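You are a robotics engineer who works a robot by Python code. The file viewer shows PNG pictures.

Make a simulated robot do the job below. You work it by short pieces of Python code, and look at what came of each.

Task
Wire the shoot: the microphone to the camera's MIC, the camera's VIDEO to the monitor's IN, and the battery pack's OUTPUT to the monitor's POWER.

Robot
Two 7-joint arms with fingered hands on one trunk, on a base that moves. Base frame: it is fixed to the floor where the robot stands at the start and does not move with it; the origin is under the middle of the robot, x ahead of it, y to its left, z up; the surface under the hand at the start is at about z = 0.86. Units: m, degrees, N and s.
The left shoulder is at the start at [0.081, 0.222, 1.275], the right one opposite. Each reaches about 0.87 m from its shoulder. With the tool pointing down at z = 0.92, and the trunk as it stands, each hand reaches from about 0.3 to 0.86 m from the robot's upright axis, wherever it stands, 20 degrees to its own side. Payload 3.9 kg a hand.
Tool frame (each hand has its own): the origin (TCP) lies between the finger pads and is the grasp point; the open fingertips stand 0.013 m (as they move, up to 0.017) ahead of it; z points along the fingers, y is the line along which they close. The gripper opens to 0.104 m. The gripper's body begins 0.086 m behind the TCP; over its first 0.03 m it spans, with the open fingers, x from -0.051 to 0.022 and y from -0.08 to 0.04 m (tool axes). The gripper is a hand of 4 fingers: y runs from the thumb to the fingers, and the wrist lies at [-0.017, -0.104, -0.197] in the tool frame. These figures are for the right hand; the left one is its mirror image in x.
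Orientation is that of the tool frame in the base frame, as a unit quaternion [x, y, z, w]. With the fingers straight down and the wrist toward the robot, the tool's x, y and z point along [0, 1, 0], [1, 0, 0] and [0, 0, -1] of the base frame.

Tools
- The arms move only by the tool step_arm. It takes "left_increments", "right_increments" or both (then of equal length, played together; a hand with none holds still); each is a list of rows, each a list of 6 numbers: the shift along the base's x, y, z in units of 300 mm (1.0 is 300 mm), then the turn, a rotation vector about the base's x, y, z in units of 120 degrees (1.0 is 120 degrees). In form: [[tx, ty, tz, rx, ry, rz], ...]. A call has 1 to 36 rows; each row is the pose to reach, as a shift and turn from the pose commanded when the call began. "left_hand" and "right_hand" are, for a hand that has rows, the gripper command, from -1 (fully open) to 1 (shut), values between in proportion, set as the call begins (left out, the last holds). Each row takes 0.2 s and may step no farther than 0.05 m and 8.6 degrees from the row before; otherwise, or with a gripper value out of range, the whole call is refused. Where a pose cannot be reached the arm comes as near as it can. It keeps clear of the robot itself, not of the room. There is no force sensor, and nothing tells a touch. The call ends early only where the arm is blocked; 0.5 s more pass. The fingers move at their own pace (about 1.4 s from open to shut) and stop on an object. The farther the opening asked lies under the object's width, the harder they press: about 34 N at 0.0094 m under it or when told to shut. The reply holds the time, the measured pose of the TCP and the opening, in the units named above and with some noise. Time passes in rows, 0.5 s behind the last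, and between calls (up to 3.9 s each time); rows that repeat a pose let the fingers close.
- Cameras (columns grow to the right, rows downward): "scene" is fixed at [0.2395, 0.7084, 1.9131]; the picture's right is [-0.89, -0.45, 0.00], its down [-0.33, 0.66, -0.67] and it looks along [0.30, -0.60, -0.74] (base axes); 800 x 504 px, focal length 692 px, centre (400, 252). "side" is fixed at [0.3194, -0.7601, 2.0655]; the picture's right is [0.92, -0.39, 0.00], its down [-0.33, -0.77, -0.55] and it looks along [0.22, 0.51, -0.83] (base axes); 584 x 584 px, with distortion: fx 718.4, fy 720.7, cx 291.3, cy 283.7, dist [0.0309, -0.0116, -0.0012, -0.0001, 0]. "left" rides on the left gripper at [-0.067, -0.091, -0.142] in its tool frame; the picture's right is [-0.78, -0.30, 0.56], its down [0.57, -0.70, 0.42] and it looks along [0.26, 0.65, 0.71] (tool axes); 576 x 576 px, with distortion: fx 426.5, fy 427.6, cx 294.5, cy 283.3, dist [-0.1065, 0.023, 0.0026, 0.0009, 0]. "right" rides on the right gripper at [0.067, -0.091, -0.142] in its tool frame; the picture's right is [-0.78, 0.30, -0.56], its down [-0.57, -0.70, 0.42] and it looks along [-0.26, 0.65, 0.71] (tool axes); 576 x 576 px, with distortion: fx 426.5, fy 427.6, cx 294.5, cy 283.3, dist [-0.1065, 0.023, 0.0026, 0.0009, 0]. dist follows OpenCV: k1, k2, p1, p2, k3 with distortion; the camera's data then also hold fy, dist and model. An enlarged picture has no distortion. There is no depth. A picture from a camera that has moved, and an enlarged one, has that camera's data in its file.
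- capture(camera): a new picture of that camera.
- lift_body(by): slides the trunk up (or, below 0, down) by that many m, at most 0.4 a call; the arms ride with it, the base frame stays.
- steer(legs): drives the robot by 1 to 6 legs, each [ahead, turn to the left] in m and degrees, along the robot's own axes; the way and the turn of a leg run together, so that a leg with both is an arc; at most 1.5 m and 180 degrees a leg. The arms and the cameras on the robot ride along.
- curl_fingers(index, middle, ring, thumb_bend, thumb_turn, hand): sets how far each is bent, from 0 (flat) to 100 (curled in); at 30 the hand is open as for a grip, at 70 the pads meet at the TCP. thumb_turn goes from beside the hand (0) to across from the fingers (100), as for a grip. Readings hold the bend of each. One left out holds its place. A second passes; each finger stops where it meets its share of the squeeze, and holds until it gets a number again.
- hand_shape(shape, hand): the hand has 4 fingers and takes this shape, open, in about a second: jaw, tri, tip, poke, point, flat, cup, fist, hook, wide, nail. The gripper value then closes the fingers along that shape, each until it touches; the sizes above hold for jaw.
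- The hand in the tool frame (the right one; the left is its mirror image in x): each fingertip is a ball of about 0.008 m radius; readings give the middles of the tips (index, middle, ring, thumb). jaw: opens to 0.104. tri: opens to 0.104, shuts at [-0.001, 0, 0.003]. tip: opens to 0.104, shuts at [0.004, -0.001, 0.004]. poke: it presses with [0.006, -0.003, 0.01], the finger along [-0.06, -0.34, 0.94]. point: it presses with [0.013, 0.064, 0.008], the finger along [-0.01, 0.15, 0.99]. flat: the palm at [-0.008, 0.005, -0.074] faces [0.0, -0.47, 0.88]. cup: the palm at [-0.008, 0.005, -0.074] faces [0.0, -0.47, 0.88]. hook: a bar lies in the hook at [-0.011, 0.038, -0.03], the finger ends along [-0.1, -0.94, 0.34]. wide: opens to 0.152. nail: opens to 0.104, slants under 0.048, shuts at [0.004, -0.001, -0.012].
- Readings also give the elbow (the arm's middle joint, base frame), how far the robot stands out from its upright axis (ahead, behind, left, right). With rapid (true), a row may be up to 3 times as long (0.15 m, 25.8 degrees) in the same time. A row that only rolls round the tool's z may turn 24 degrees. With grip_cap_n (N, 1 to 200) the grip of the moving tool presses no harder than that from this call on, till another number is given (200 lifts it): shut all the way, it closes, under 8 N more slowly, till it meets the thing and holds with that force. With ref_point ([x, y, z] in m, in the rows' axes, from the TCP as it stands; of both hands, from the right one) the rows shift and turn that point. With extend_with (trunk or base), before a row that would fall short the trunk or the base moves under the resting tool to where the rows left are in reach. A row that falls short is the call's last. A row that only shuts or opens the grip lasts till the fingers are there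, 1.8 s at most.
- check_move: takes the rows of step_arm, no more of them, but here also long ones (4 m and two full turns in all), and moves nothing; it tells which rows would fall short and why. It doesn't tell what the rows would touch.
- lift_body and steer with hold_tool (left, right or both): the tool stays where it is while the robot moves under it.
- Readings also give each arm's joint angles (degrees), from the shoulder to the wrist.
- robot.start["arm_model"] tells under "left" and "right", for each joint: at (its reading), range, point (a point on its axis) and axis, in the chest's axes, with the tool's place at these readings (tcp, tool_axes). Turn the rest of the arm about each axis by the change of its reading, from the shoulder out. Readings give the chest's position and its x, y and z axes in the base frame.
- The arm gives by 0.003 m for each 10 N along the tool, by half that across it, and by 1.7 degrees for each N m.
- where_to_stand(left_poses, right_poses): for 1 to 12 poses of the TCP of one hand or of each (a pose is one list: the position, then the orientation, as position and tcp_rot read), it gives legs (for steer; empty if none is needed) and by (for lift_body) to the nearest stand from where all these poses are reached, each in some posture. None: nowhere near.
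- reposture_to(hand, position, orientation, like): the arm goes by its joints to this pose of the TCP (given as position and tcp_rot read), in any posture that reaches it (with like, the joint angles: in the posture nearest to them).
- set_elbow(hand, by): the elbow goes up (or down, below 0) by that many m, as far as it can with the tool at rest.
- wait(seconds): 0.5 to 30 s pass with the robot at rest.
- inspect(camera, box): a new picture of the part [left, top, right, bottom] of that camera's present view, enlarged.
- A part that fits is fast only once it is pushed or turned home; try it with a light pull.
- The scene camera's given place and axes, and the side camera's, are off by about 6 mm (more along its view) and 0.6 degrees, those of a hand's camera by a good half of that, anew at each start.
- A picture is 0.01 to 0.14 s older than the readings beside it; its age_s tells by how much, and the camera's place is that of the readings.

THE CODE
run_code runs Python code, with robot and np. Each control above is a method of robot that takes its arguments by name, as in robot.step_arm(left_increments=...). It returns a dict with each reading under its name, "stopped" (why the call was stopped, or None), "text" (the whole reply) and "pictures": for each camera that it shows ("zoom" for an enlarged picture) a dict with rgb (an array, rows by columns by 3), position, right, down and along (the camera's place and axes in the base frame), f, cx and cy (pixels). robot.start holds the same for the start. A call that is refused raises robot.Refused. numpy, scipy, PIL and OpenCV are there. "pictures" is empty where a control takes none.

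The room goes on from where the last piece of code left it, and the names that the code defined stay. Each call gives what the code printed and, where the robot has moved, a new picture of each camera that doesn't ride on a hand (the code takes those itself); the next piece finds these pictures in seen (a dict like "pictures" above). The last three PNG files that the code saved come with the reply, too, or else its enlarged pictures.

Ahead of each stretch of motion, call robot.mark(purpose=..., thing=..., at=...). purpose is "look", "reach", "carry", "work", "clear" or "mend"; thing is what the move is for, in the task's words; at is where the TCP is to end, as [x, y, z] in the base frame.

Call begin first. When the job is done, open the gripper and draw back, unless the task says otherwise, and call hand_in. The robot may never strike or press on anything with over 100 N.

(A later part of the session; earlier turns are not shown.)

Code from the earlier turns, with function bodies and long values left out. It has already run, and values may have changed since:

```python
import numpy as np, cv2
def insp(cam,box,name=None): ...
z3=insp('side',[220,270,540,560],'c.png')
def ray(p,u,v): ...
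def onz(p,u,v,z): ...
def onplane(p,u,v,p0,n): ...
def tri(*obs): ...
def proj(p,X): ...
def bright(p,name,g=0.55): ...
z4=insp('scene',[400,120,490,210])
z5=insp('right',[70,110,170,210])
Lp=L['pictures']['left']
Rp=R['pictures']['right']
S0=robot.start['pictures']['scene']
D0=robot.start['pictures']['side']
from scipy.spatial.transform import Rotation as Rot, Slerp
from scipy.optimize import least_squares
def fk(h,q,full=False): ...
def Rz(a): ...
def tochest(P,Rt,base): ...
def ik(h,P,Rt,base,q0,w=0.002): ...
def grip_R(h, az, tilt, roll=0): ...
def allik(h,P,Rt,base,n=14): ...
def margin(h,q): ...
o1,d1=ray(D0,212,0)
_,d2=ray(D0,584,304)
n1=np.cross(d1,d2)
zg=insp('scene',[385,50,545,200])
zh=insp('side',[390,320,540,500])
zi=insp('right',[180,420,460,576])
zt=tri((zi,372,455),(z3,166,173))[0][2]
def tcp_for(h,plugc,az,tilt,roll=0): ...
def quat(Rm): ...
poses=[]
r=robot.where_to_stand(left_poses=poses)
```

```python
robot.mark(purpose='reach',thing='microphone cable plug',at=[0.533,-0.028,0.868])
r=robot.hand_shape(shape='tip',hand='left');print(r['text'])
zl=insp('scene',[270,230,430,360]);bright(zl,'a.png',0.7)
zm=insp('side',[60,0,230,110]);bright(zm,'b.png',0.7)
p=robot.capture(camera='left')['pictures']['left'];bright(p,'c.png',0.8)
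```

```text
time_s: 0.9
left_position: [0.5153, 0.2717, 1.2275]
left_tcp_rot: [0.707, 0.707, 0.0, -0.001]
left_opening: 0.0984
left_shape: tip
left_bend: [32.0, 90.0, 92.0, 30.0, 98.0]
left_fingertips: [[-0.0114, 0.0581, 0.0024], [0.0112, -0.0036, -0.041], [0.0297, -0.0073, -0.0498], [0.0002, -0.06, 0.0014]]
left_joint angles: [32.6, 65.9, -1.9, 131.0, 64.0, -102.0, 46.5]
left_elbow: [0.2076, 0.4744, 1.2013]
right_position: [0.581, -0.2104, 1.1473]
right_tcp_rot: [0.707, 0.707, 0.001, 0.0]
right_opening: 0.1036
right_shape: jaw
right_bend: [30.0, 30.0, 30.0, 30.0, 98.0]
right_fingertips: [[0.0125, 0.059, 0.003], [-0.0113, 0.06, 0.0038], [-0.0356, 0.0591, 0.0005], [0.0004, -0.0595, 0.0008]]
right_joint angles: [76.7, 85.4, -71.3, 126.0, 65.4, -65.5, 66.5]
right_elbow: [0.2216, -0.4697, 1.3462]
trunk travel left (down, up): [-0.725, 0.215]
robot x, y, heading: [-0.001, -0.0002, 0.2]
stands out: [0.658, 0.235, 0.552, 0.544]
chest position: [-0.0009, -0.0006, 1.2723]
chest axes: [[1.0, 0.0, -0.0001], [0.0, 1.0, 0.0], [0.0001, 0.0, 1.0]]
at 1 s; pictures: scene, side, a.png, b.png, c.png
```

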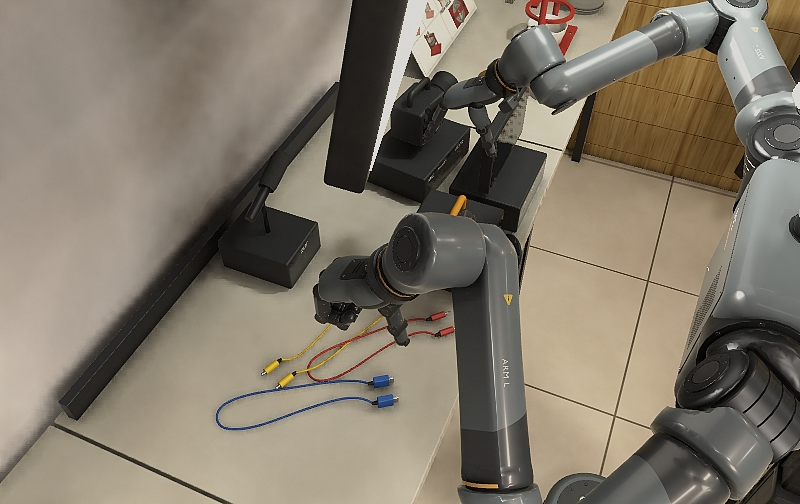

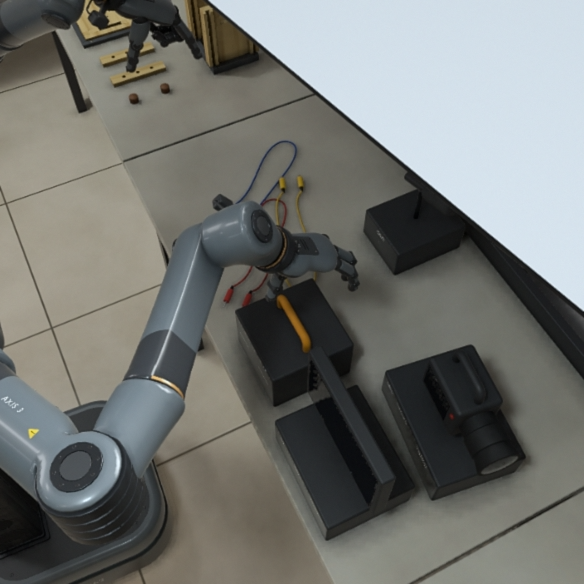

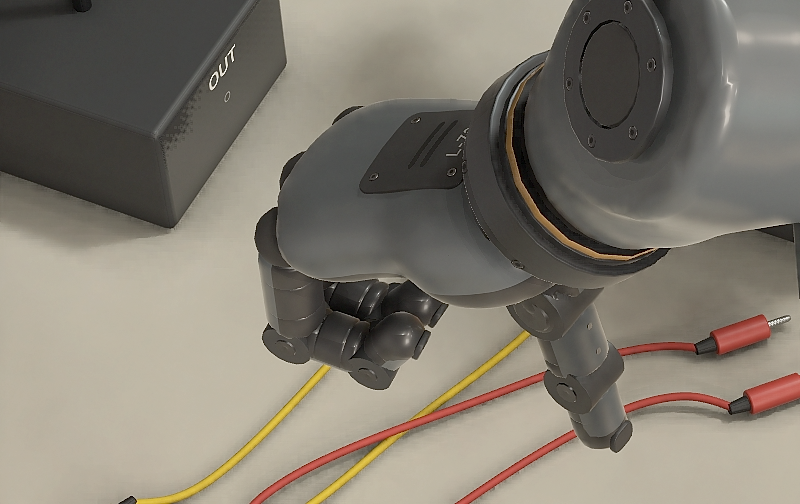

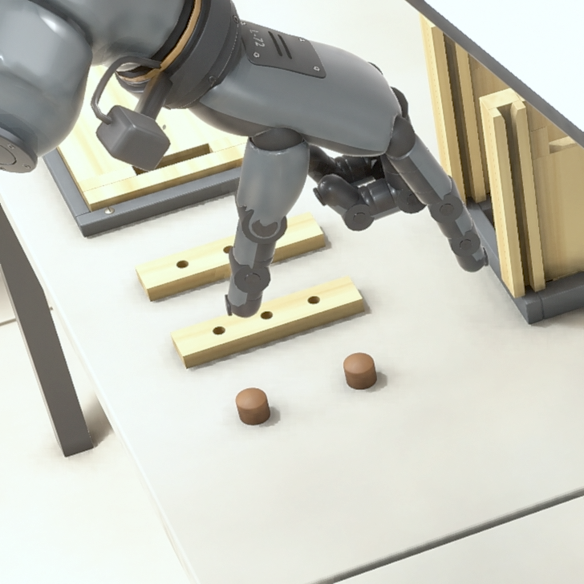

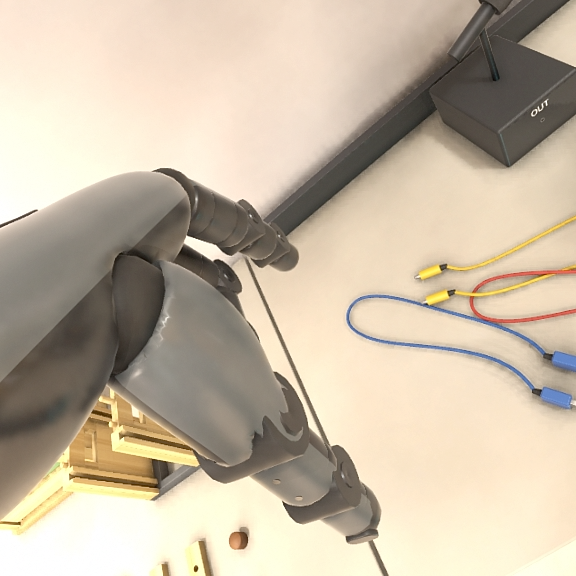

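```python
state=r
def pose(h,st=None):
    st=st or state
    return np.array(st[h+'_position']),Rot.from_quat(st[h+'_tcp_rot']).as_matrix()
P,Rt=pose('left')
def tt(X): return Rt.T@(X-P)
for nm,uv in [('ring PIP',(286,346)),('ring DIP',(372,376)),('ring MCP',(268,232))]:
    print(nm,tt(onplane(zl,*uv,P+Rt[:,0]*0.042,Rt[:,0])))
for nm,uv,x in [('mid PIP',(411,190),0.002),('mid DIP',(358,216),0.002),('idx PIP',(450,208),-0.021),('idx DIP',(470,243),-0.021),('idx MCP',(400,135),-0.021),('th MCP',(262,230),-0.01),('th IP',(252,275),-0.01),('th tip',(246,303),0)]:
    print(nm,tt(onplane(zm,*uv,P+Rt[:,0]*x,Rt[:,0])))
base=(0.2,-0.09,-15,1.25)
tests=[('left','red pick',[0.533,-0.028,0.868],-132,25,0),('left','mic',[0.795,-0.034,0.897],6,25,0),('left','mic',[0.795,-0.034,0.897],6,25,-30),('left','MIC',[0.89,-0.30,0.895],-90,25,0),('left','VIDEO',[0.76,-0.30,0.895],-90,25,0),('left','blue',[0.56,0.147,0.868],-143,25,0)]
for h,nm,Pp,az,t,ro in tests:
    s=allik(h,Pp,grip_R(h,az,t,ro),base,6);s.sort(key=lambda q:-margin(h,q))
    print(h,nm,len(s),[np.round(q).astype(int).tolist() for q in s[:3]])
for nm,Pp,az in [('handle',[0.762,-0.405,1.07],85.5),('handle turned',[0.82,-0.40,1.07],0)]:
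    s=allik('right',Pp,grip_R('right',az,0),base,6);s.sort(key=lambda q:-margin('right',q))
    print(nm,len(s),[np.round(q).astype(int).tolist() for q in s[:3]])
```

```text
ring PIP [ 0.042   0.0265 -0.0334]
ring DIP [ 0.042  -0.0037 -0.0365]
ring MCP [ 0.042   0.0272 -0.0872]
mid PIP [ 0.002   0.0383 -0.034 ]
mid DIP [ 0.002   0.0095 -0.0271]
idx PIP [-0.021   0.0513 -0.0357]
idx DIP [-0.021   0.0591 -0.0119]
idx MCP [-0.021   0.0318 -0.0839]
th MCP [-0.01   -0.041  -0.0432]
th IP [-0.01   -0.0506 -0.019 ]
th tip [ 0.     -0.0552  0.0047]
left red pick 5 [[64, 93, -107, 133, -148, 7, -108], [-3, 91, -58, 140, 6, -14, 75], [92, 85, -137, 141, 162, 17, -51]]
left mic 6 [[73, 44, -88, 84, -123, 102, -3], [60, 44, -83, 101, 48, -112, -169], [20, -1, -23, 84, -37, -113, 135]]
left mic 5 [[85, 62, -105, 99, -110, 63, 8], [85, 62, -105, 99, -110, 63, 8], [9, -6, 7, 111, 158, 101, -67]]
left MIC 5 [[80, 27, -95, 53, -115, 32, -93], [42, 7, -37, 64, 9, -55, 71], [39, -2, -24, 62, 0, -55, 62]]
left VIDEO 4 [[79, 37, -106, 99, 23, -51, 141], [12, -19, -23, 88, -23, -63, 52], [12, -20, -23, 88, -23, -63, 51]]
left blue 5 [[-58, 126, 5, 113, -161, -32, -99], [40, 112, -87, 124, 162, -28, -73], [-18, 2, 33, 128, 60, -113, -41]]
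handle 5 [[45, 52, -36, 112, 46, -81, 43], [71, 71, -70, 115, 59, -60, 58], [70, 69, -61, 94, -108, 61, -145]]
handle turned 5 [[101, 36, -101, 75, 84, -96, 132], [96, 34, -88, 52, -108, 99, -71], [62, -11, 5, 54, -41, -111, 82]]
at 1 s; pictures: none, as the robot has not moved
```

```python
from scipy.interpolate import PchipInterpolator, CubicSpline
def path(P0,R0,wps,v=0.04,w=7.0,ease=True):
    """wps: list of (P,R). Returns a list of poses on a smooth path, eased at both ends."""
    Ps=[np.array(P0,float)]+[np.array(p,float) for p,_ in wps];Rs=[R0]+[r for _,r in wps]
    s=[0]
    for i in range(1,len(Ps)):
        d=max(np.linalg.norm(Ps[i]-Ps[i-1])/v,np.degrees(Rot.from_matrix(Rs[i]@Rs[i-1].T).magnitude())/w,1e-3);s.append(s[-1]+d)
    s=np.array(s);pi=PchipInterpolator(s,np.array(Ps)) ;sl=Slerp(s,Rot.from_matrix(np.array(Rs)))
    u=np.linspace(0,s[-1],800);PP=pi(u);RR=sl(u)
    c=np.maximum(np.linalg.norm(np.diff(PP,axis=0),axis=1)/v,np.degrees((RR[1:]*RR[:-1].inv()).magnitude())/w)+1e-9
    c=np.r_[0,np.cumsum(c)];T=c[-1]
    n=int(np.ceil(T+(1.2 if ease and T>1.5 else 0)));n=max(n,1)
    wt=np.ones(n)
    if ease and n>=4: wt[0]=0.5;wt[-1]=0.35
    if ease and n>=7: wt[-2]=0.75
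    while T*wt.max()/wt.sum()>1.03: wt=np.insert(wt,len(wt)//2,1.)
    cc=np.cumsum(wt)/wt.sum()*T;uu=np.clip(np.interp(cc,c,u),0,s[-1])
    return [(pi(x),sl(x).as_matrix()) for x in uu]
def rows_of(P0,R0,poses):
    return [[float(x) for x in np.r_[(p-P0)/0.3,np.degrees(Rot.from_matrix(r@R0.T).as_rotvec())/120]] for p,r in poses]
def brief(r,hs=('left','right')):
    print('t',r['time_s'],'stopped',r['stopped'],'base',r['robot x, y, heading'],'chest z',r['chest position'][2])
    for h in hs:
        print(' ',h,r[h+'_position'],r[h+'_tcp_rot'],'open',r[h+'_opening'],'q',r[h+'_joint angles'],'elbow',r[h+'_elbow'])
def move(h,wps,grip=None,v=0.04,w=7.0,check=False,hold=0,ease=True,start=None,**kw):
    global state
    P0,R0=start if start is not None else pose(h)
    ps=path(P0,R0,wps,v,w,ease);ps+= [ps[-1]]*hold
    a={h+'_increments':rows_of(P0,R0,ps)}
    if check:
        r=robot.check_move(**a);print(len(ps),'rows:',r['text']);return r
    if grip is not None: a[h+'_hand']=float(grip)
    r=robot.step_arm(**a,**kw);state=r;brief(r,(h,))
    return r
def cap(cam):
    p=robot.capture(camera=cam)['pictures'][cam];return p
def save(p,name,g=0.8): bright(p,name,g)
mid=([0.43,0.20,1.0],grip_R('left',-112,25))
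move('left',[mid],check=True)
robot.mark(purpose='reach',thing='microphone cable plug',at=[0.533,-0.028,0.868])
r=move('left',[mid],grip=0.55)
print(r['left_fingertips'],r['left_bend'],r['pictures'].keys())
L1=cap('left');save(L1,'a.png')
```

```text
8 rows: every row is in reach
left fingertips at the last pose, as now bent (base frame): [[0.479, 0.167, 1.003], [0.437, 0.227, 1.033], [0.441, 0.247, 1.032], [0.374, 0.222, 1.0]]
t 3.0 stopped None base [-0.001, -0.0002, 0.2] chest z 1.2722
  left [0.4289, 0.2004, 0.9994] [0.809, 0.545, -0.183, 0.123] open 0.0231 q [-11.3, 47.2, 0.7, 137.7, 65.7, -70.2, 19.1] elbow [0.0475, 0.4363, 1.0751]
[[-0.0079, 0.0148, 0.0021], [0.011, -0.0031, -0.0461], [0.0304, -0.0073, -0.0548], [0.0001, -0.0171, 0.0016]] [65.0, 93.0, 96.0, 61.0, 100.0] dict_keys([])
at 3 s; pictures: scene, side, a.png
```

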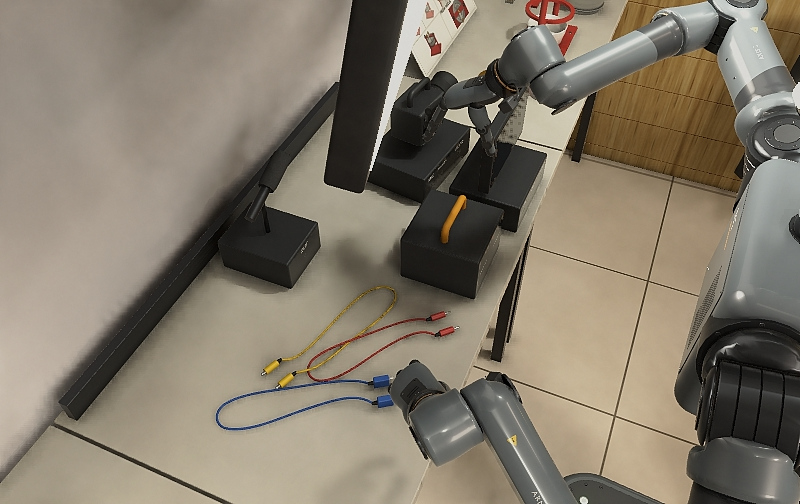

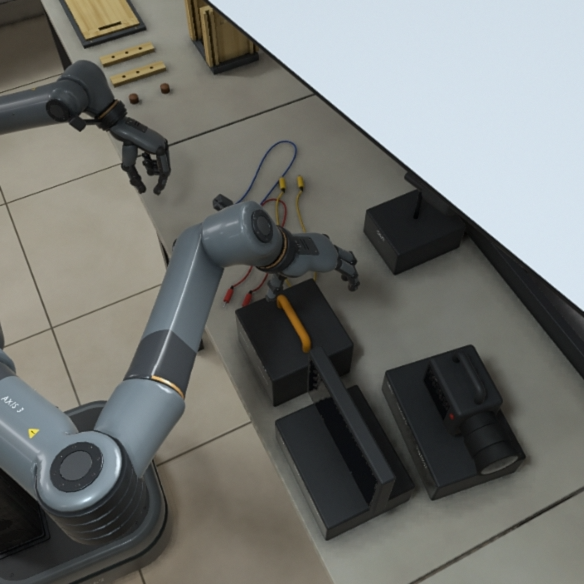

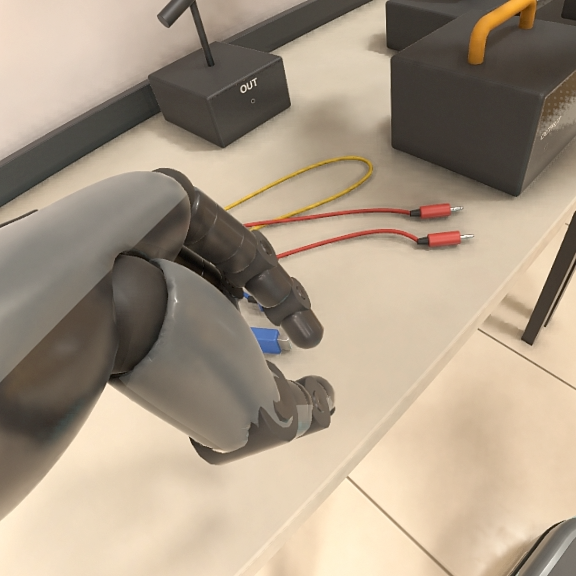

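```python
L1m=insp('left',[205,50,301,146],'a.png')
L1r=insp('left',[390,175,486,271],'b.png')
L1b=insp('left',[480,70,576,166],'c.png')
S1r=insp('scene',[350,280,483,364])
S1m=insp('scene',[210,205,343,289])
D1r=insp('side',[190,235,287,332])
R0m=z5
```

```text
at 3 s; pictures: a.png, b.png, c.png
```

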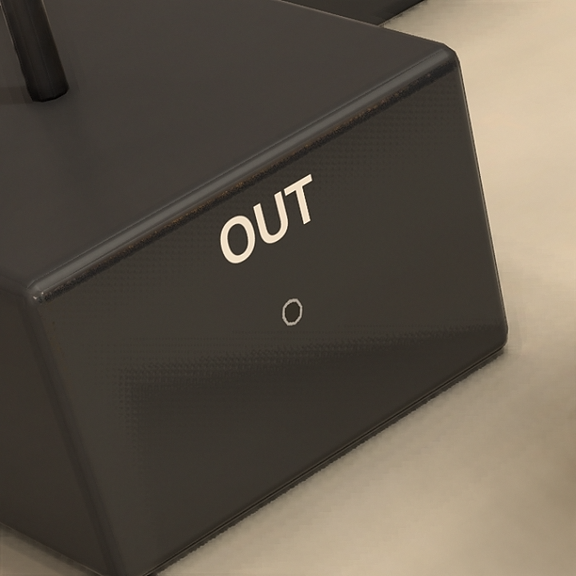

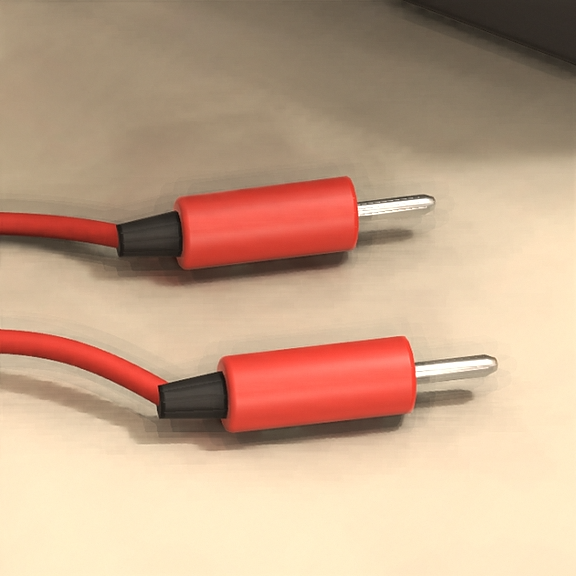

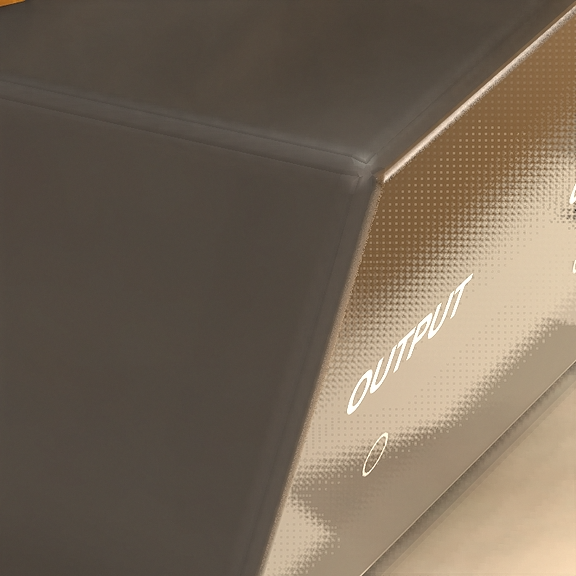

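```python
robot.mark(purpose='reach',thing='microphone cable plug',at=[0.533,-0.028,0.868])
r=robot.steer(legs=[[0.185,-12]]);state=r;brief(r);print(r['left_fingertips'],r['left_bend'],r['stands out'])
L2=cap('left');save(L2,'a.png')
R2=cap('right');save(R2,'b.png')
```

```text
t 5.1 stopped None base [0.1849, -0.0216, -12.0] chest z 1.2717
  left [0.6433, 0.0863, 1.0012] [0.861, 0.458, -0.193, 0.103] open 0.022 q [-11.2, 47.3, 0.7, 137.8, 65.6, -70.2, 19.2] elbow [0.3191, 0.3991, 1.0774]
  right [0.7073, -0.346, 1.1472] [0.778, 0.628, 0.0, 0.0] open 0.1038 q [76.7, 85.5, -71.2, 126.0, 65.4, -65.5, 66.4] elbow [0.2993, -0.5252, 1.3446]
[[-0.0082, 0.0188, 0.004], [0.0111, -0.0034, -0.046], [0.0302, -0.0069, -0.0541], [-0.0002, -0.0205, 0.0031]] [62.0, 93.0, 95.0, 62.0, 100.0] [0.657, 0.235, 0.516, 0.544]
at 5 s; pictures: scene, side, a.png, b.png
```

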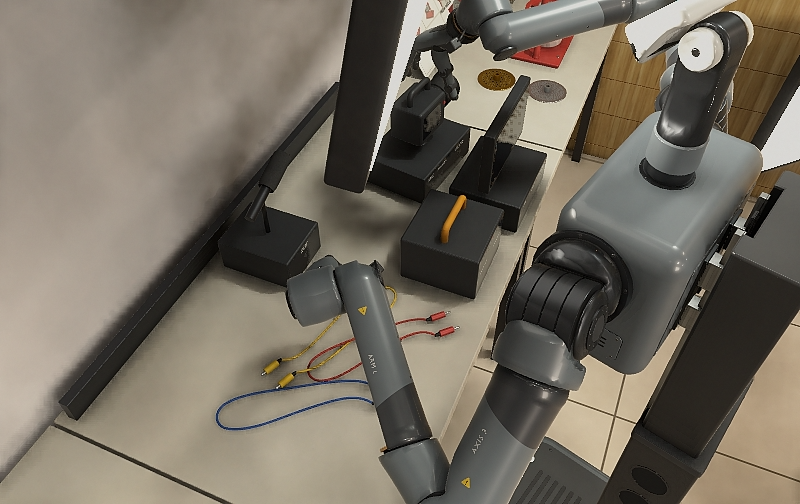

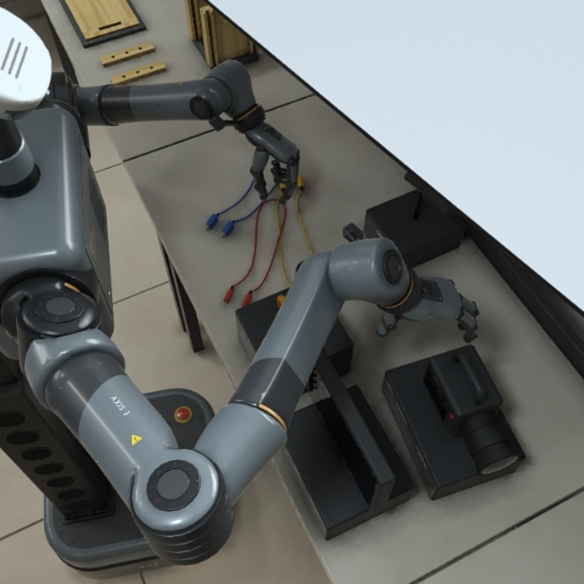

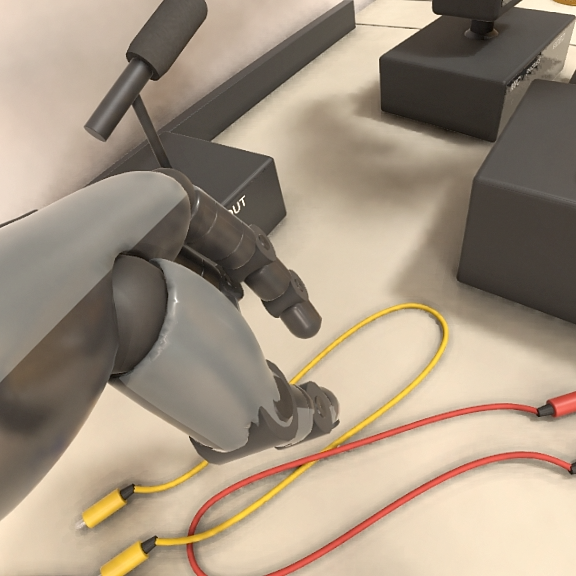

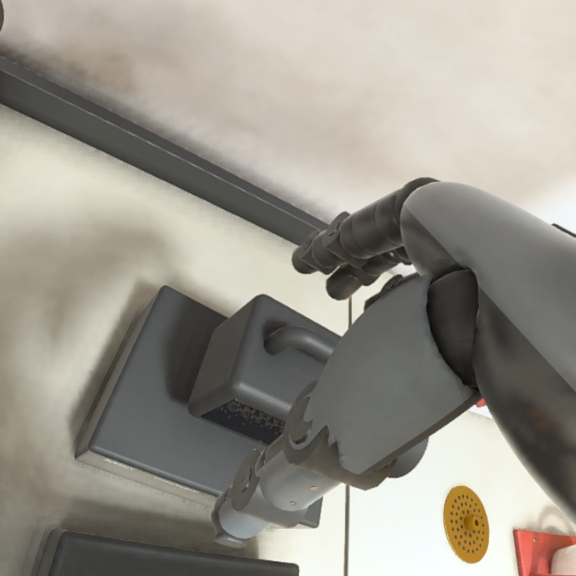

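```python
def zoomat(cam,X,half=None,name=None,g=0.8):
    p=cap(cam);u,v=proj(p,X);H,W=p['rgb'].shape[:2]
    hw=(half or W/12);hh=hw*H/W
    u=min(max(u,hw),W-hw);v=min(max(v,hh),H-hh)
    z=insp(cam,[int(round(u-hw)),int(round(v-hh)),int(round(u+hw)),int(round(v+hh))]);z['cam']=cam
    z['pose']=pose(cam) if cam in('left','right') else None
    if name: bright(z,name,g)
    return z
def GR(h,az,tilt,roll=0,skew=15.5):
    return grip_R(h,az,tilt,roll)@Rz(-skew if h=='left' else skew)
def pinch_c(h): return np.array([-0.0038 if h=='left' else 0.0038,-0.0005,0.0035])
def GP(h,X,az,tilt,roll=0,skew=15.5):
    Rt=GR(h,az,tilt,roll,skew);return np.array(X,float)-Rt@pinch_c(h),Rt
L2r=zoomat('left',[0.535,-0.02,0.866],name='a.png')
D2r=zoomat('side',[0.52,-0.02,0.866],name='b.png')
bright(S1r,'c.png',0.8)
R2c=zoomat('right',[0.76,-0.38,1.06],half=70)
R2f=zoomat('right',[0.69,-0.35,0.9],half=70)
move('left',[GP('left',[0.545,-0.012,0.92],-132,27),GP('left',[0.533,-0.028,0.868],-132,27)],check=True);
```

```text
7 rows: every row is in reach
left fingertips at the last pose, as now bent (base frame): [[0.548, -0.04, 0.867], [0.551, 0.003, 0.905], [0.558, 0.022, 0.905], [0.517, -0.015, 0.869]]
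at 5 s; pictures: scene, side, a.png, b.png, c.png
```

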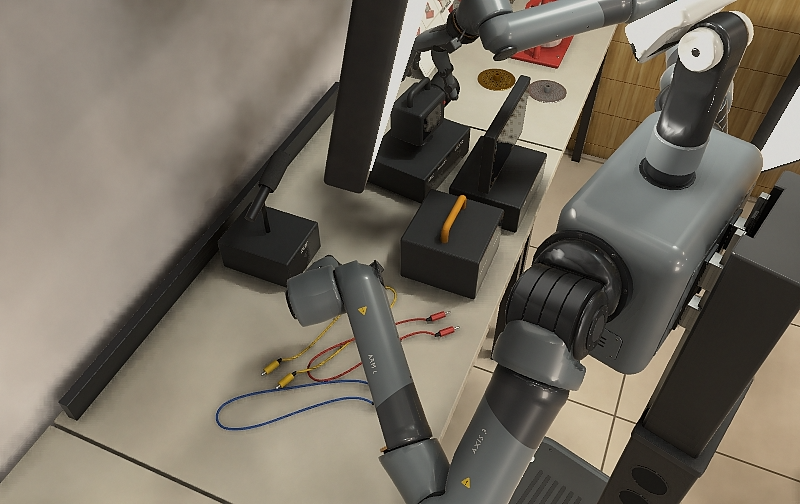

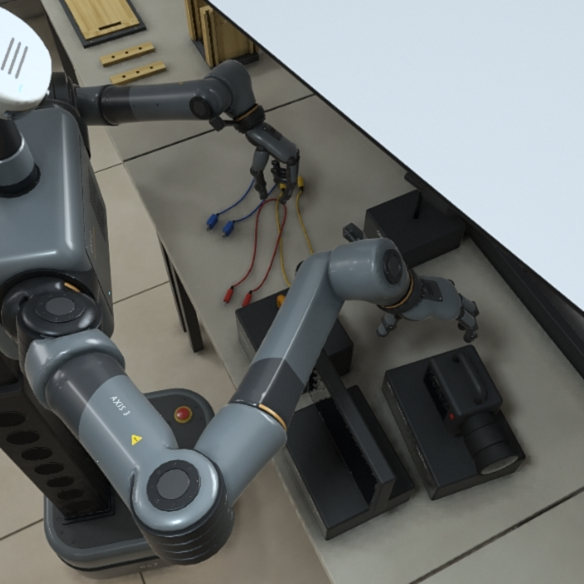

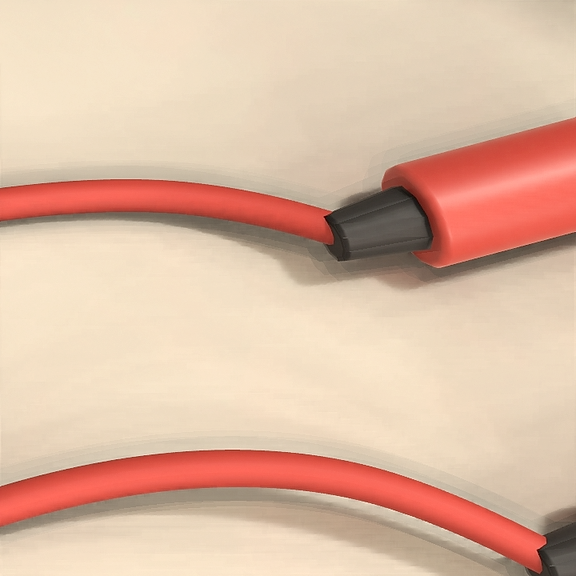

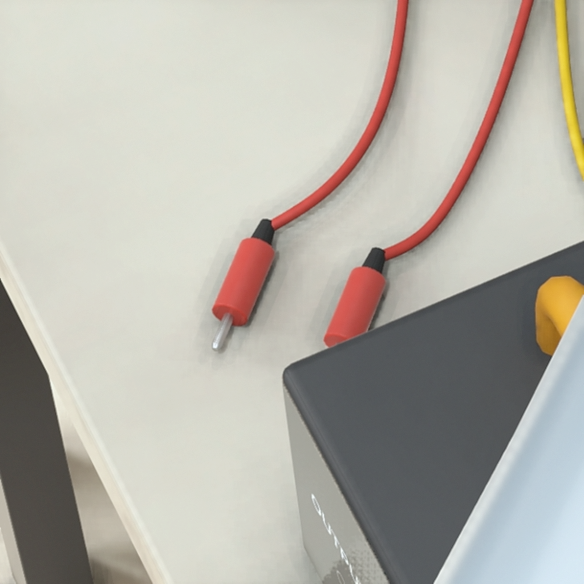

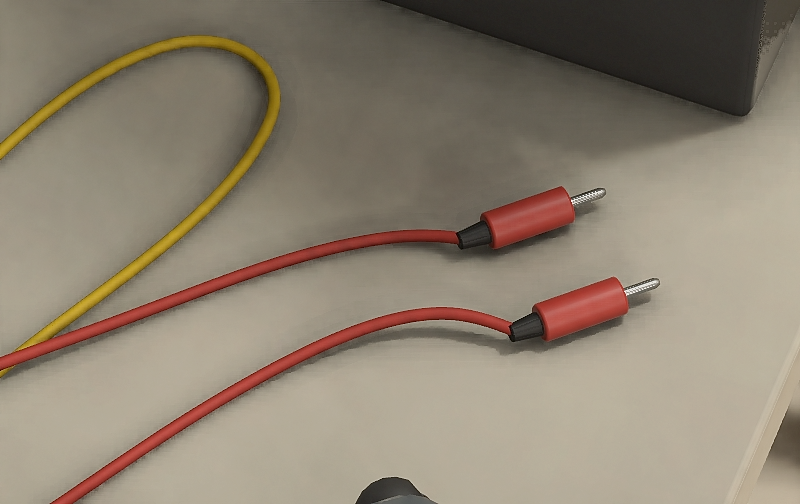

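```python
A,e=tri((L1r,119,241),(L2r,335,238));print('red1 rear, left cam only',A,e)
print('all',tri((L1r,119,241),(L2r,335,238),(D2r,378,252),(S1r,460,240)))
B=onz(L1r,436,202,A[2]);print('tip',B,np.linalg.norm(B-A),np.degrees(np.arctan2(*(B-A)[1::-1])))
ax=(B-A)/np.linalg.norm(B-A);az=np.degrees(np.arctan2(ax[1],ax[0]))
G=A+ax*0.021
robot.mark(purpose='reach',thing='microphone cable plug',at=[float(x) for x in G])
r=move('left',[GP('left',[G[0]+0.02,G[1]+0.022,0.95],az,27),GP('left',[G[0],G[1],0.900],az,27)],v=0.035)
L3=cap('left');save(L3,'a.png')
L3r=zoomat('left',A+ax*0.03,half=64,name='b.png')
```

```text
red1 rear, left cam only [ 0.5473 -0.0171  0.8681] [0.0006, 0.0006]
all (array([ 0.5482, -0.0167,  0.8663]), [0.0009, 0.0022, 0.0028, 0.0035])
tip [ 0.5142 -0.0558  0.8681] 0.050980301029133125 -130.6198535688124
t 7.2 stopped None base [0.1848, -0.0216, -12.0] chest z 1.2717
  left [0.5387, -0.0295, 0.9009] [0.822, 0.519, -0.224, 0.068] open 0.022 q [-25.2, 11.5, -28.5, 138.1, 16.0, -76.1, 19.5] elbow [0.2019, 0.2467, 1.0031]
at 7 s; pictures: scene, side, a.png, b.png
```

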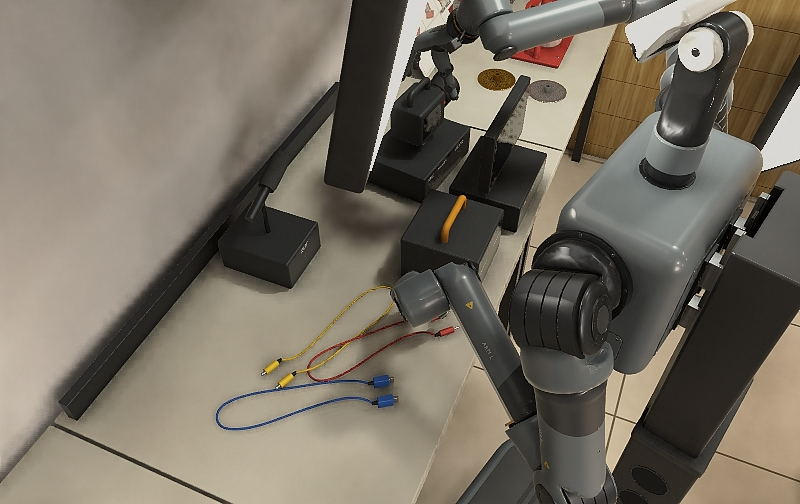

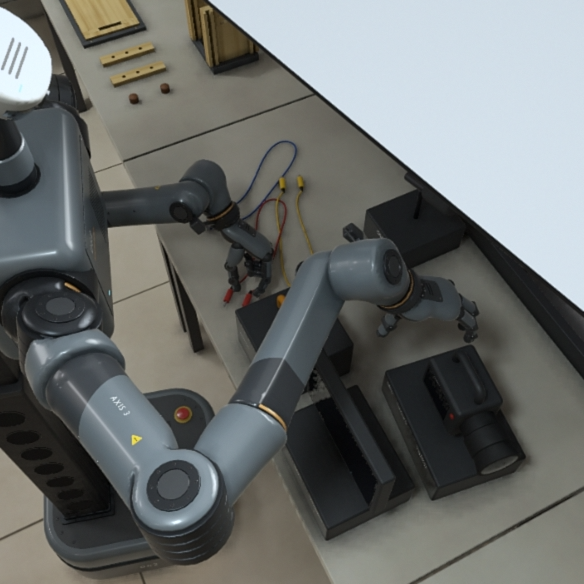

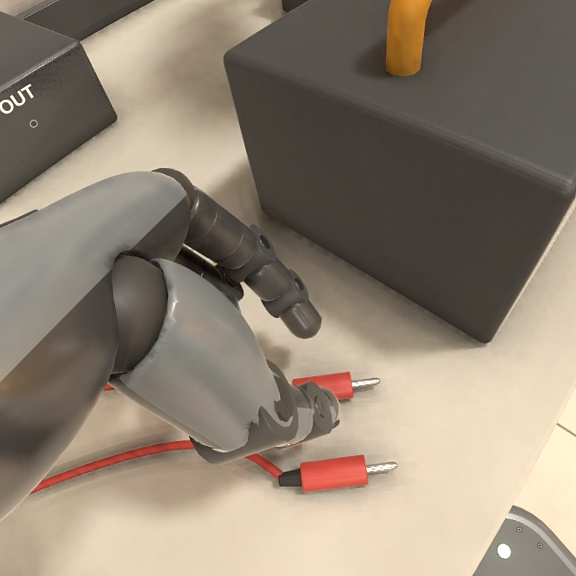

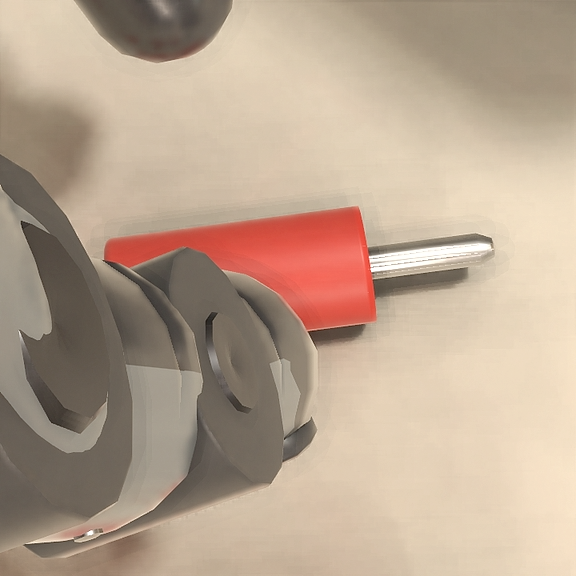

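```python
L3m=zoomat('left',[0.8244,-0.0308,0.91],name='a.png')
L3s=zoomat('left',[0.503,-0.012,0.866],half=64,name='b.png')
P,Rt=pose('left');ft=np.array(state['left_fingertips']);print(ft)
L3t=zoomat('left',P+Rt@ft[0],name='c.png')
print('index tip predicted',proj(L3t,P+Rt@ft[0]),'radius px',0.008*L3t['f']/((P+Rt@ft[0]-L3t['position'])@L3t['along']))
def blobs(p,thr=None,amin=15,box=None):
    g=p['rgb'].astype(float).min(2)
    if box is not None:
        m=np.zeros_like(g);m[box[1]:box[3],box[0]:box[2]]=1;g=g*m
    n,lab,st,ce=cv2.connectedComponentsWithStats((g>thr).astype(np.uint8))
    return [(round(ce[i][0]+.5,1),round(ce[i][1]+.5,1),int(st[i][4]),int(st[i][2]),int(st[i][3])) for i in range(1,n) if amin<st[i][4]<20000]
print(blobs(L1m,130));print(blobs(L3m,130));print(blobs(R0m,130));print(blobs(S1m,70,8))
```

```text
[[-0.0082  0.0188  0.004 ]
 [ 0.0111 -0.0034 -0.046 ]
 [ 0.0302 -0.0069 -0.0541]
 [-0.0002 -0.0205  0.0031]]
index tip predicted [290.2388 287.1947] radius px 107.54270129028679
[(np.float64(300.8), np.float64(196.2), 451, 28, 50), (np.float64(272.4), np.float64(220.9), 660, 35, 51), (np.float64(237.7), np.float64(239.4), 753, 34, 47), (np.float64(292.3), np.float64(311.5), 118, 19, 26), (np.float64(549.8), np.float64(369.4), 20, 5, 9), (np.float64(541.9), np.float64(372.7), 17, 7, 5)]
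[(np.float64(130.5), np.float64(71.5), 3636, 273, 149), (np.float64(142.9), np.float64(80.5), 2645, 293, 163), (np.float64(554.2), np.float64(41.0), 4034, 65, 122), (np.float64(174.3), np.float64(160.1), 1875, 79, 83), (np.float64(122.5), np.float64(204.8), 2825, 92, 88), (np.float64(52.1), np.float64(241.5), 3265, 87, 79), (np.float64(217.2), np.float64(345.5), 657, 47, 43), (np.float64(502.4), np.float64(527.1), 16187, 218, 146)]
[(np.float64(235.8), np.float64(223.5), 903, 46, 45), (np.float64(283.1), np.float64(256.8), 797, 46, 50), (np.float64(327.0), np.float64(279.4), 541, 39, 44), (np.float64(252.3), np.float64(319.4), 184, 27, 26), (np.float64(552.3), np.float64(546.0), 3179, 67, 96)]
[(np.float64(5.3), np.float64(9.0), 209, 15, 24), (np.float64(272.3), np.float64(34.5), 537, 43, 73), (np.float64(249.7), np.float64(77.7), 37, 11, 11), (np.float64(580.7), np.float64(232.9), 104, 12, 29), (np.float64(568.1), np.float64(254.7), 152, 14, 32), (np.float64(553.0), np.float64(275.3), 171, 14, 29), (np.float64(573.7), np.float64(300.0), 50, 9, 18), (np.float64(468.5), np.float64(347.5), 9, 7, 9), (np.float64(39.4), np.float64(413.7), 10, 3, 7)]
at 7 s; pictures: a.png, b.png, c.png
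```

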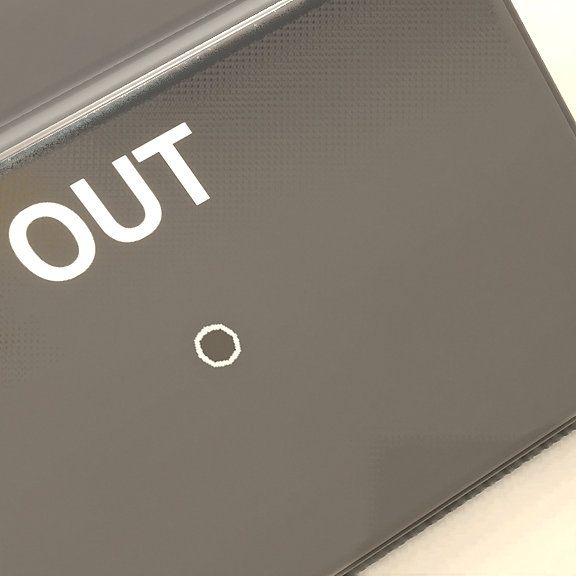

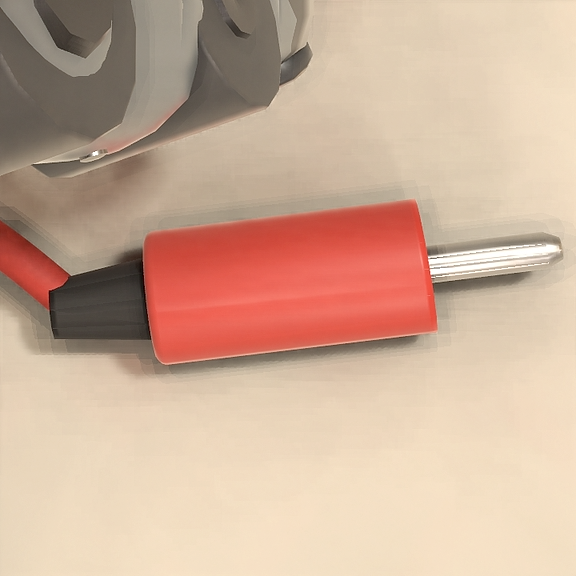

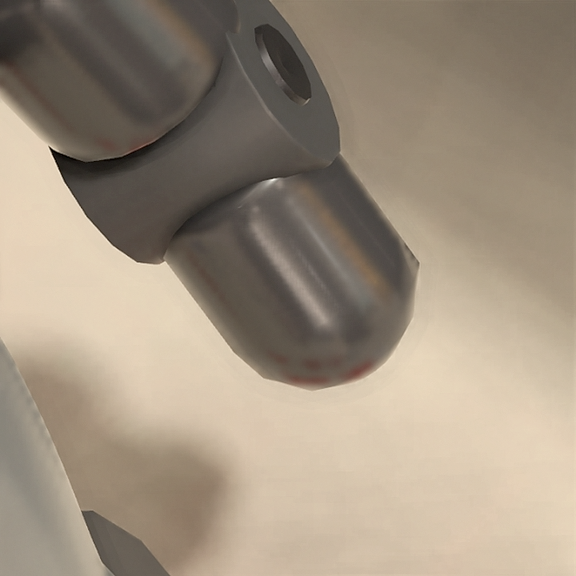

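```python
OBS=[]   # (pic, cam, stop, name, u, v, sigma_px)
KNOWN={}
def ob(p,cam,stop,d,s=1.0):
    for k,(u,v) in d.items(): OBS.append((p,cam,stop,k,u,v,s))
ob(L1m,'left','L1',{'mT':(300.8,196.2),'mU':(272.4,220.9),'mO':(237.7,239.4),'mic':(292.3,311.5)})
ob(L3m,'left','L3',{'mT':(174.3,160.1),'mU':(122.5,204.8),'mO':(52.1,241.5),'mic':(217.5,345.5)})
ob(R0m,'right','R0',{'mT':(327,279.4),'mU':(283.1,256.8),'mO':(235.8,223.5),'mic':(252.3,319.4)})
ob(S1m,'scene','S',{'mT':(580.7,232.9),'mU':(568.1,254.7),'mO':(553,275.3),'mic':(573.7,300)})
ob(L1r,'left','L1',{'r1rear':(119,241),'r1tip':(436,202),'r2rear':(161,402),'r2tip':(497,363)},1.5)
ob(L2r,'left','L2',{'r1rear':(335,238)},2)
ob(L3r,'left','L3',{'r1tip':(494,245)},1.5)
ob(L3s,'left','L3',{'r2rear':(53,314),'r2tip':(562,249)},1.5)
ob(D2r,'side','D',{'r1rear':(378,252),'r2rear':(267,223),'r2tip':(216,348)},1.5)
ob(S1r,'scene','S',{'r1rear':(460,240),'r1tip':(606,192),'r2rear':(512,331),'r2tip':(660,282)},1.5)
ob(L3t,'left','L3',{'tipL3':(314,286)},4);KNOWN['tipL3']=(P+Rt@ft[0],'L3')
ob(Lp,'left','L0',{'mic':(542.5,120.5)},0.7)
LOOSE={'L0','L1','R0'}
CAMS=['left','right','scene','side'];CAL={c:np.zeros(6) for c in CAMS};PTS={};STP={}
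def corr(p,c):
    M=np.c_[p['right'],p['down'],p['along']];U,_,Vt=np.linalg.svd(M);M=U@Vt
    q=dict(p);q['position']=np.array(p['position'])+M@c[:3];M2=M@Rot.from_rotvec(c[3:]).as_matrix()
    q['right'],q['down'],q['along']=M2.T;return q
def C(p,cam=None): return corr(p,CAL[cam or p['cam']])
def BA(verbose=True):
    names=sorted({o[3] for o in OBS if o[3] not in KNOWN});stops=sorted({o[2] for o in OBS if o[1] in('left','right')})
    X0=[]
    for n in names:
        X0.append(PTS[n] if n in PTS else tri(*[(C(o[0],o[1]),o[4],o[5]) for o in OBS if o[3]==n])[0])
    x0=np.r_[np.concatenate([CAL[c] for c in CAMS]),np.concatenate([STP.get(s,np.zeros(6)) for s in stops]),np.ravel(X0)]
    ni={n:i for i,n in enumerate(names)};si={s:i for i,s in enumerate(stops)}
    pc=np.concatenate([[.003]*3+[np.radians(.3)]*3 if c in('left','right') else [.005,.005,.008]+[np.radians(.5)]*3 for c in CAMS])
    ps=np.concatenate([[.0006]*3+[np.radians(.08)]*3 if s in LOOSE else [.00015]*3+[np.radians(.03)]*3 for s in stops])
    n1=24;n2=n1+6*len(stops)
    Ms=[];
    for o in OBS:
        p=o[0];M=np.c_[p['right'],p['down'],p['along']];U,_,Vt=np.linalg.svd(M);M=U@Vt
        _,d=ray(p,o[4],o[5]);d=np.linalg.solve(np.c_[p['right'],p['down'],p['along']],d);Ms.append((M,np.array(p['position'],float),d[:2]/d[2],p['f']/o[6]))
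    M=np.array([m[0] for m in Ms]);O=np.array([m[1] for m in Ms]);Z=np.array([m[2] for m in Ms]);W=np.array([m[3] for m in Ms])
    ci=np.array([CAMS.index(o[1]) for o in OBS]);sidx=np.array([si.get(o[2],-1) if (o[1] in('left','right') and o[3] not in KNOWN) else -1 for o in OBS])
    pidx=np.array([ni.get(o[3],-1) for o in OBS]);KX=np.array([KNOWN[o[3]][0] if o[3] in KNOWN else [0,0,0] for o in OBS])
    def f(x):
        c=x[:24].reshape(4,6)[ci]+np.vstack([x[n1:n2].reshape(-1,6),np.zeros(6)])[sidx]
        X=np.where(pidx[:,None]>=0,x[n2:].reshape(-1,3)[pidx],KX)
        Y=np.einsum('nji,nj->ni',M,X-O)-c[:,:3];Y=Rot.from_rotvec(c[:,3:]).inv().apply(Y)
        return np.r_[((Y[:,:2]/Y[:,2:]-Z)*W[:,None]).ravel(),x[:24]/pc,x[n1:n2]/ps]
    s=least_squares(f,x0,x_scale=1e-3,loss='soft_l1',f_scale=2.5);x=s.x
    cov=np.linalg.pinv(s.jac.T@s.jac);sd=np.sqrt(np.diag(cov))
    for i,c in enumerate(CAMS): CAL[c]=x[6*i:6*i+6].copy()
    for k,i in si.items(): STP[k]=x[n1+6*i:n1+6*i+6].copy()
    for k,i in ni.items(): PTS[k]=x[n2+3*i:n2+3*i+3].copy()
    global SD;SD={k:sd[n2+3*i:n2+3*i+3] for k,i in ni.items()}
    res=s.fun[:2*len(OBS)].reshape(-1,2)
    if verbose:
        for i,c in enumerate(CAMS): print(c,np.round(CAL[c][:3]*1e3,1),np.round(np.degrees(CAL[c][3:]),2),'sd',np.round(sd[6*i:6*i+3]*1e3,1))
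        print('rms',np.sqrt((res**2).mean()),'worst',[(OBS[i][2],OBS[i][3],np.round(res[i],1).tolist()) for i in np.argsort(-np.abs(res).max(1))[:4]])
def show(*ns):
    for n in ns: print(n,PTS[n],'sd mm',np.round(SD[n]*1e3,1))
BA();show('mic','mO','mT','r1rear','r1tip','r2rear','r2tip')
for k in('r1','r2'):
    d=PTS[k+'tip']-PTS[k+'rear'];print(k,np.linalg.norm(d),np.degrees(np.arctan2(d[1],d[0])))
q=C(L3s);print('body dia',135*((PTS['r2tip']+PTS['r2rear'])/2-q['position'])@q['along']/q['f'])
```

```text
left [-2.3  0.8  0.8] [0.18 0.19 0.05] sd [0.5 0.7 1.7]
right [0.4 0.1 0.5] [-0.01  0.04  0.01] sd [2.2 2.2 2.7]
scene [  0.    0.2 -12.3] [ 0.29 -0.05 -0.17] sd [4.4 4.5 3.9]
side [-0.5  0.6 -4.5] [-0.   -0.06 -0.09] sd [4.6 4.6 7.4]
rms 0.3496168648269213 worst [('S', 'r2rear', [-0.1, 1.4]), ('S', 'r1tip', [0.1, -1.1]), ('S', 'r1rear', [-0.1, 0.9]), ('S', 'r2tip', [0.1, -0.9])]
mic [ 0.8241 -0.0319  0.9007] sd mm [1.4 1.  1.9]
mO [ 0.8238 -0.0227  0.9219] sd mm [1.4 1.  1.9]
mT [ 0.8251 -0.042   0.9231] sd mm [1.4 1.  1.9]
r1rear [ 0.5486 -0.0171  0.8679] sd mm [0.8 0.7 1.6]
r1tip [ 0.5157 -0.0572  0.8673] sd mm [0.8 0.7 1.6]
r2rear [0.5189 0.0078 0.8681] sd mm [0.8 0.6 1.6]
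r2tip [ 0.4859 -0.0317  0.868 ] sd mm [0.8 0.6 1.6]
r1 0.05178193830982054 -129.40548954885224
r2 0.0514309805291944 -129.88377355215536
body dia 0.013564232148324968
at 7 s; pictures: none, as the robot has not moved
```

```python
d=PTS['r1tip']-PTS['r1rear'];d[2]=0;ax=d/np.linalg.norm(d);az=np.degrees(np.arctan2(ax[1],ax[0]))
G=PTS['r1rear']+ax*0.0215;G[2]=0.869
gp=GP('left',G,az,27,skew=15);print(gp[0])
robot.mark(purpose='reach',thing='microphone cable plug',at=[float(x) for x in gp[0]])
r=move('left',[gp],v=0.012)
print(r['left_fingertips'])
L4a=zoomat('left',G+ax*0.012,half=64,name='a.png')
r=robot.step_arm(left_increments=[[0]*6],left_hand=1,grip_cap_n=20);state=r;brief(r,('left',));print(r['left_fingertips'],r['left_bend'])
L4b=zoomat('left',G+ax*0.012,half=64,name='b.png')
D4=zoomat('side',G,name='c.png')
```

```text
[ 0.5377 -0.0296  0.8704]
t 8.5 stopped None base [0.1848, -0.0216, -12.0] chest z 1.2717
  left [0.5376, -0.0295, 0.8716] [0.817, 0.528, -0.218, 0.074] open 0.0221 q [-26.6, 13.2, -29.4, 134.3, 15.3, -69.5, 19.8] elbow [0.194, 0.2516, 1.0075]
[[-0.0082, 0.0175, 0.0042], [0.0111, -0.0034, -0.046], [0.0302, -0.0069, -0.0541], [-0.0002, -0.0205, 0.0031]]
t 9.6 stopped None base [0.1848, -0.0216, -12.0] chest z 1.273
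  left [0.5374, -0.028, 0.8716] [0.817, 0.528, -0.221, 0.072] open 0.0054 q [-26.6, 13.3, -29.4, 134.5, 15.2, -69.9, 20.0] elbow [0.194, 0.2516, 1.0075]
[[-0.0067, 0.0068, 0.0038], [0.0111, -0.0028, -0.0476], [0.0305, -0.0076, -0.0544], [0.0004, -0.0129, 0.0029]] [70.0, 94.0, 96.0, 67.0, 100.0]
at 10 s; pictures: scene, side, a.png, b.png, c.png
```

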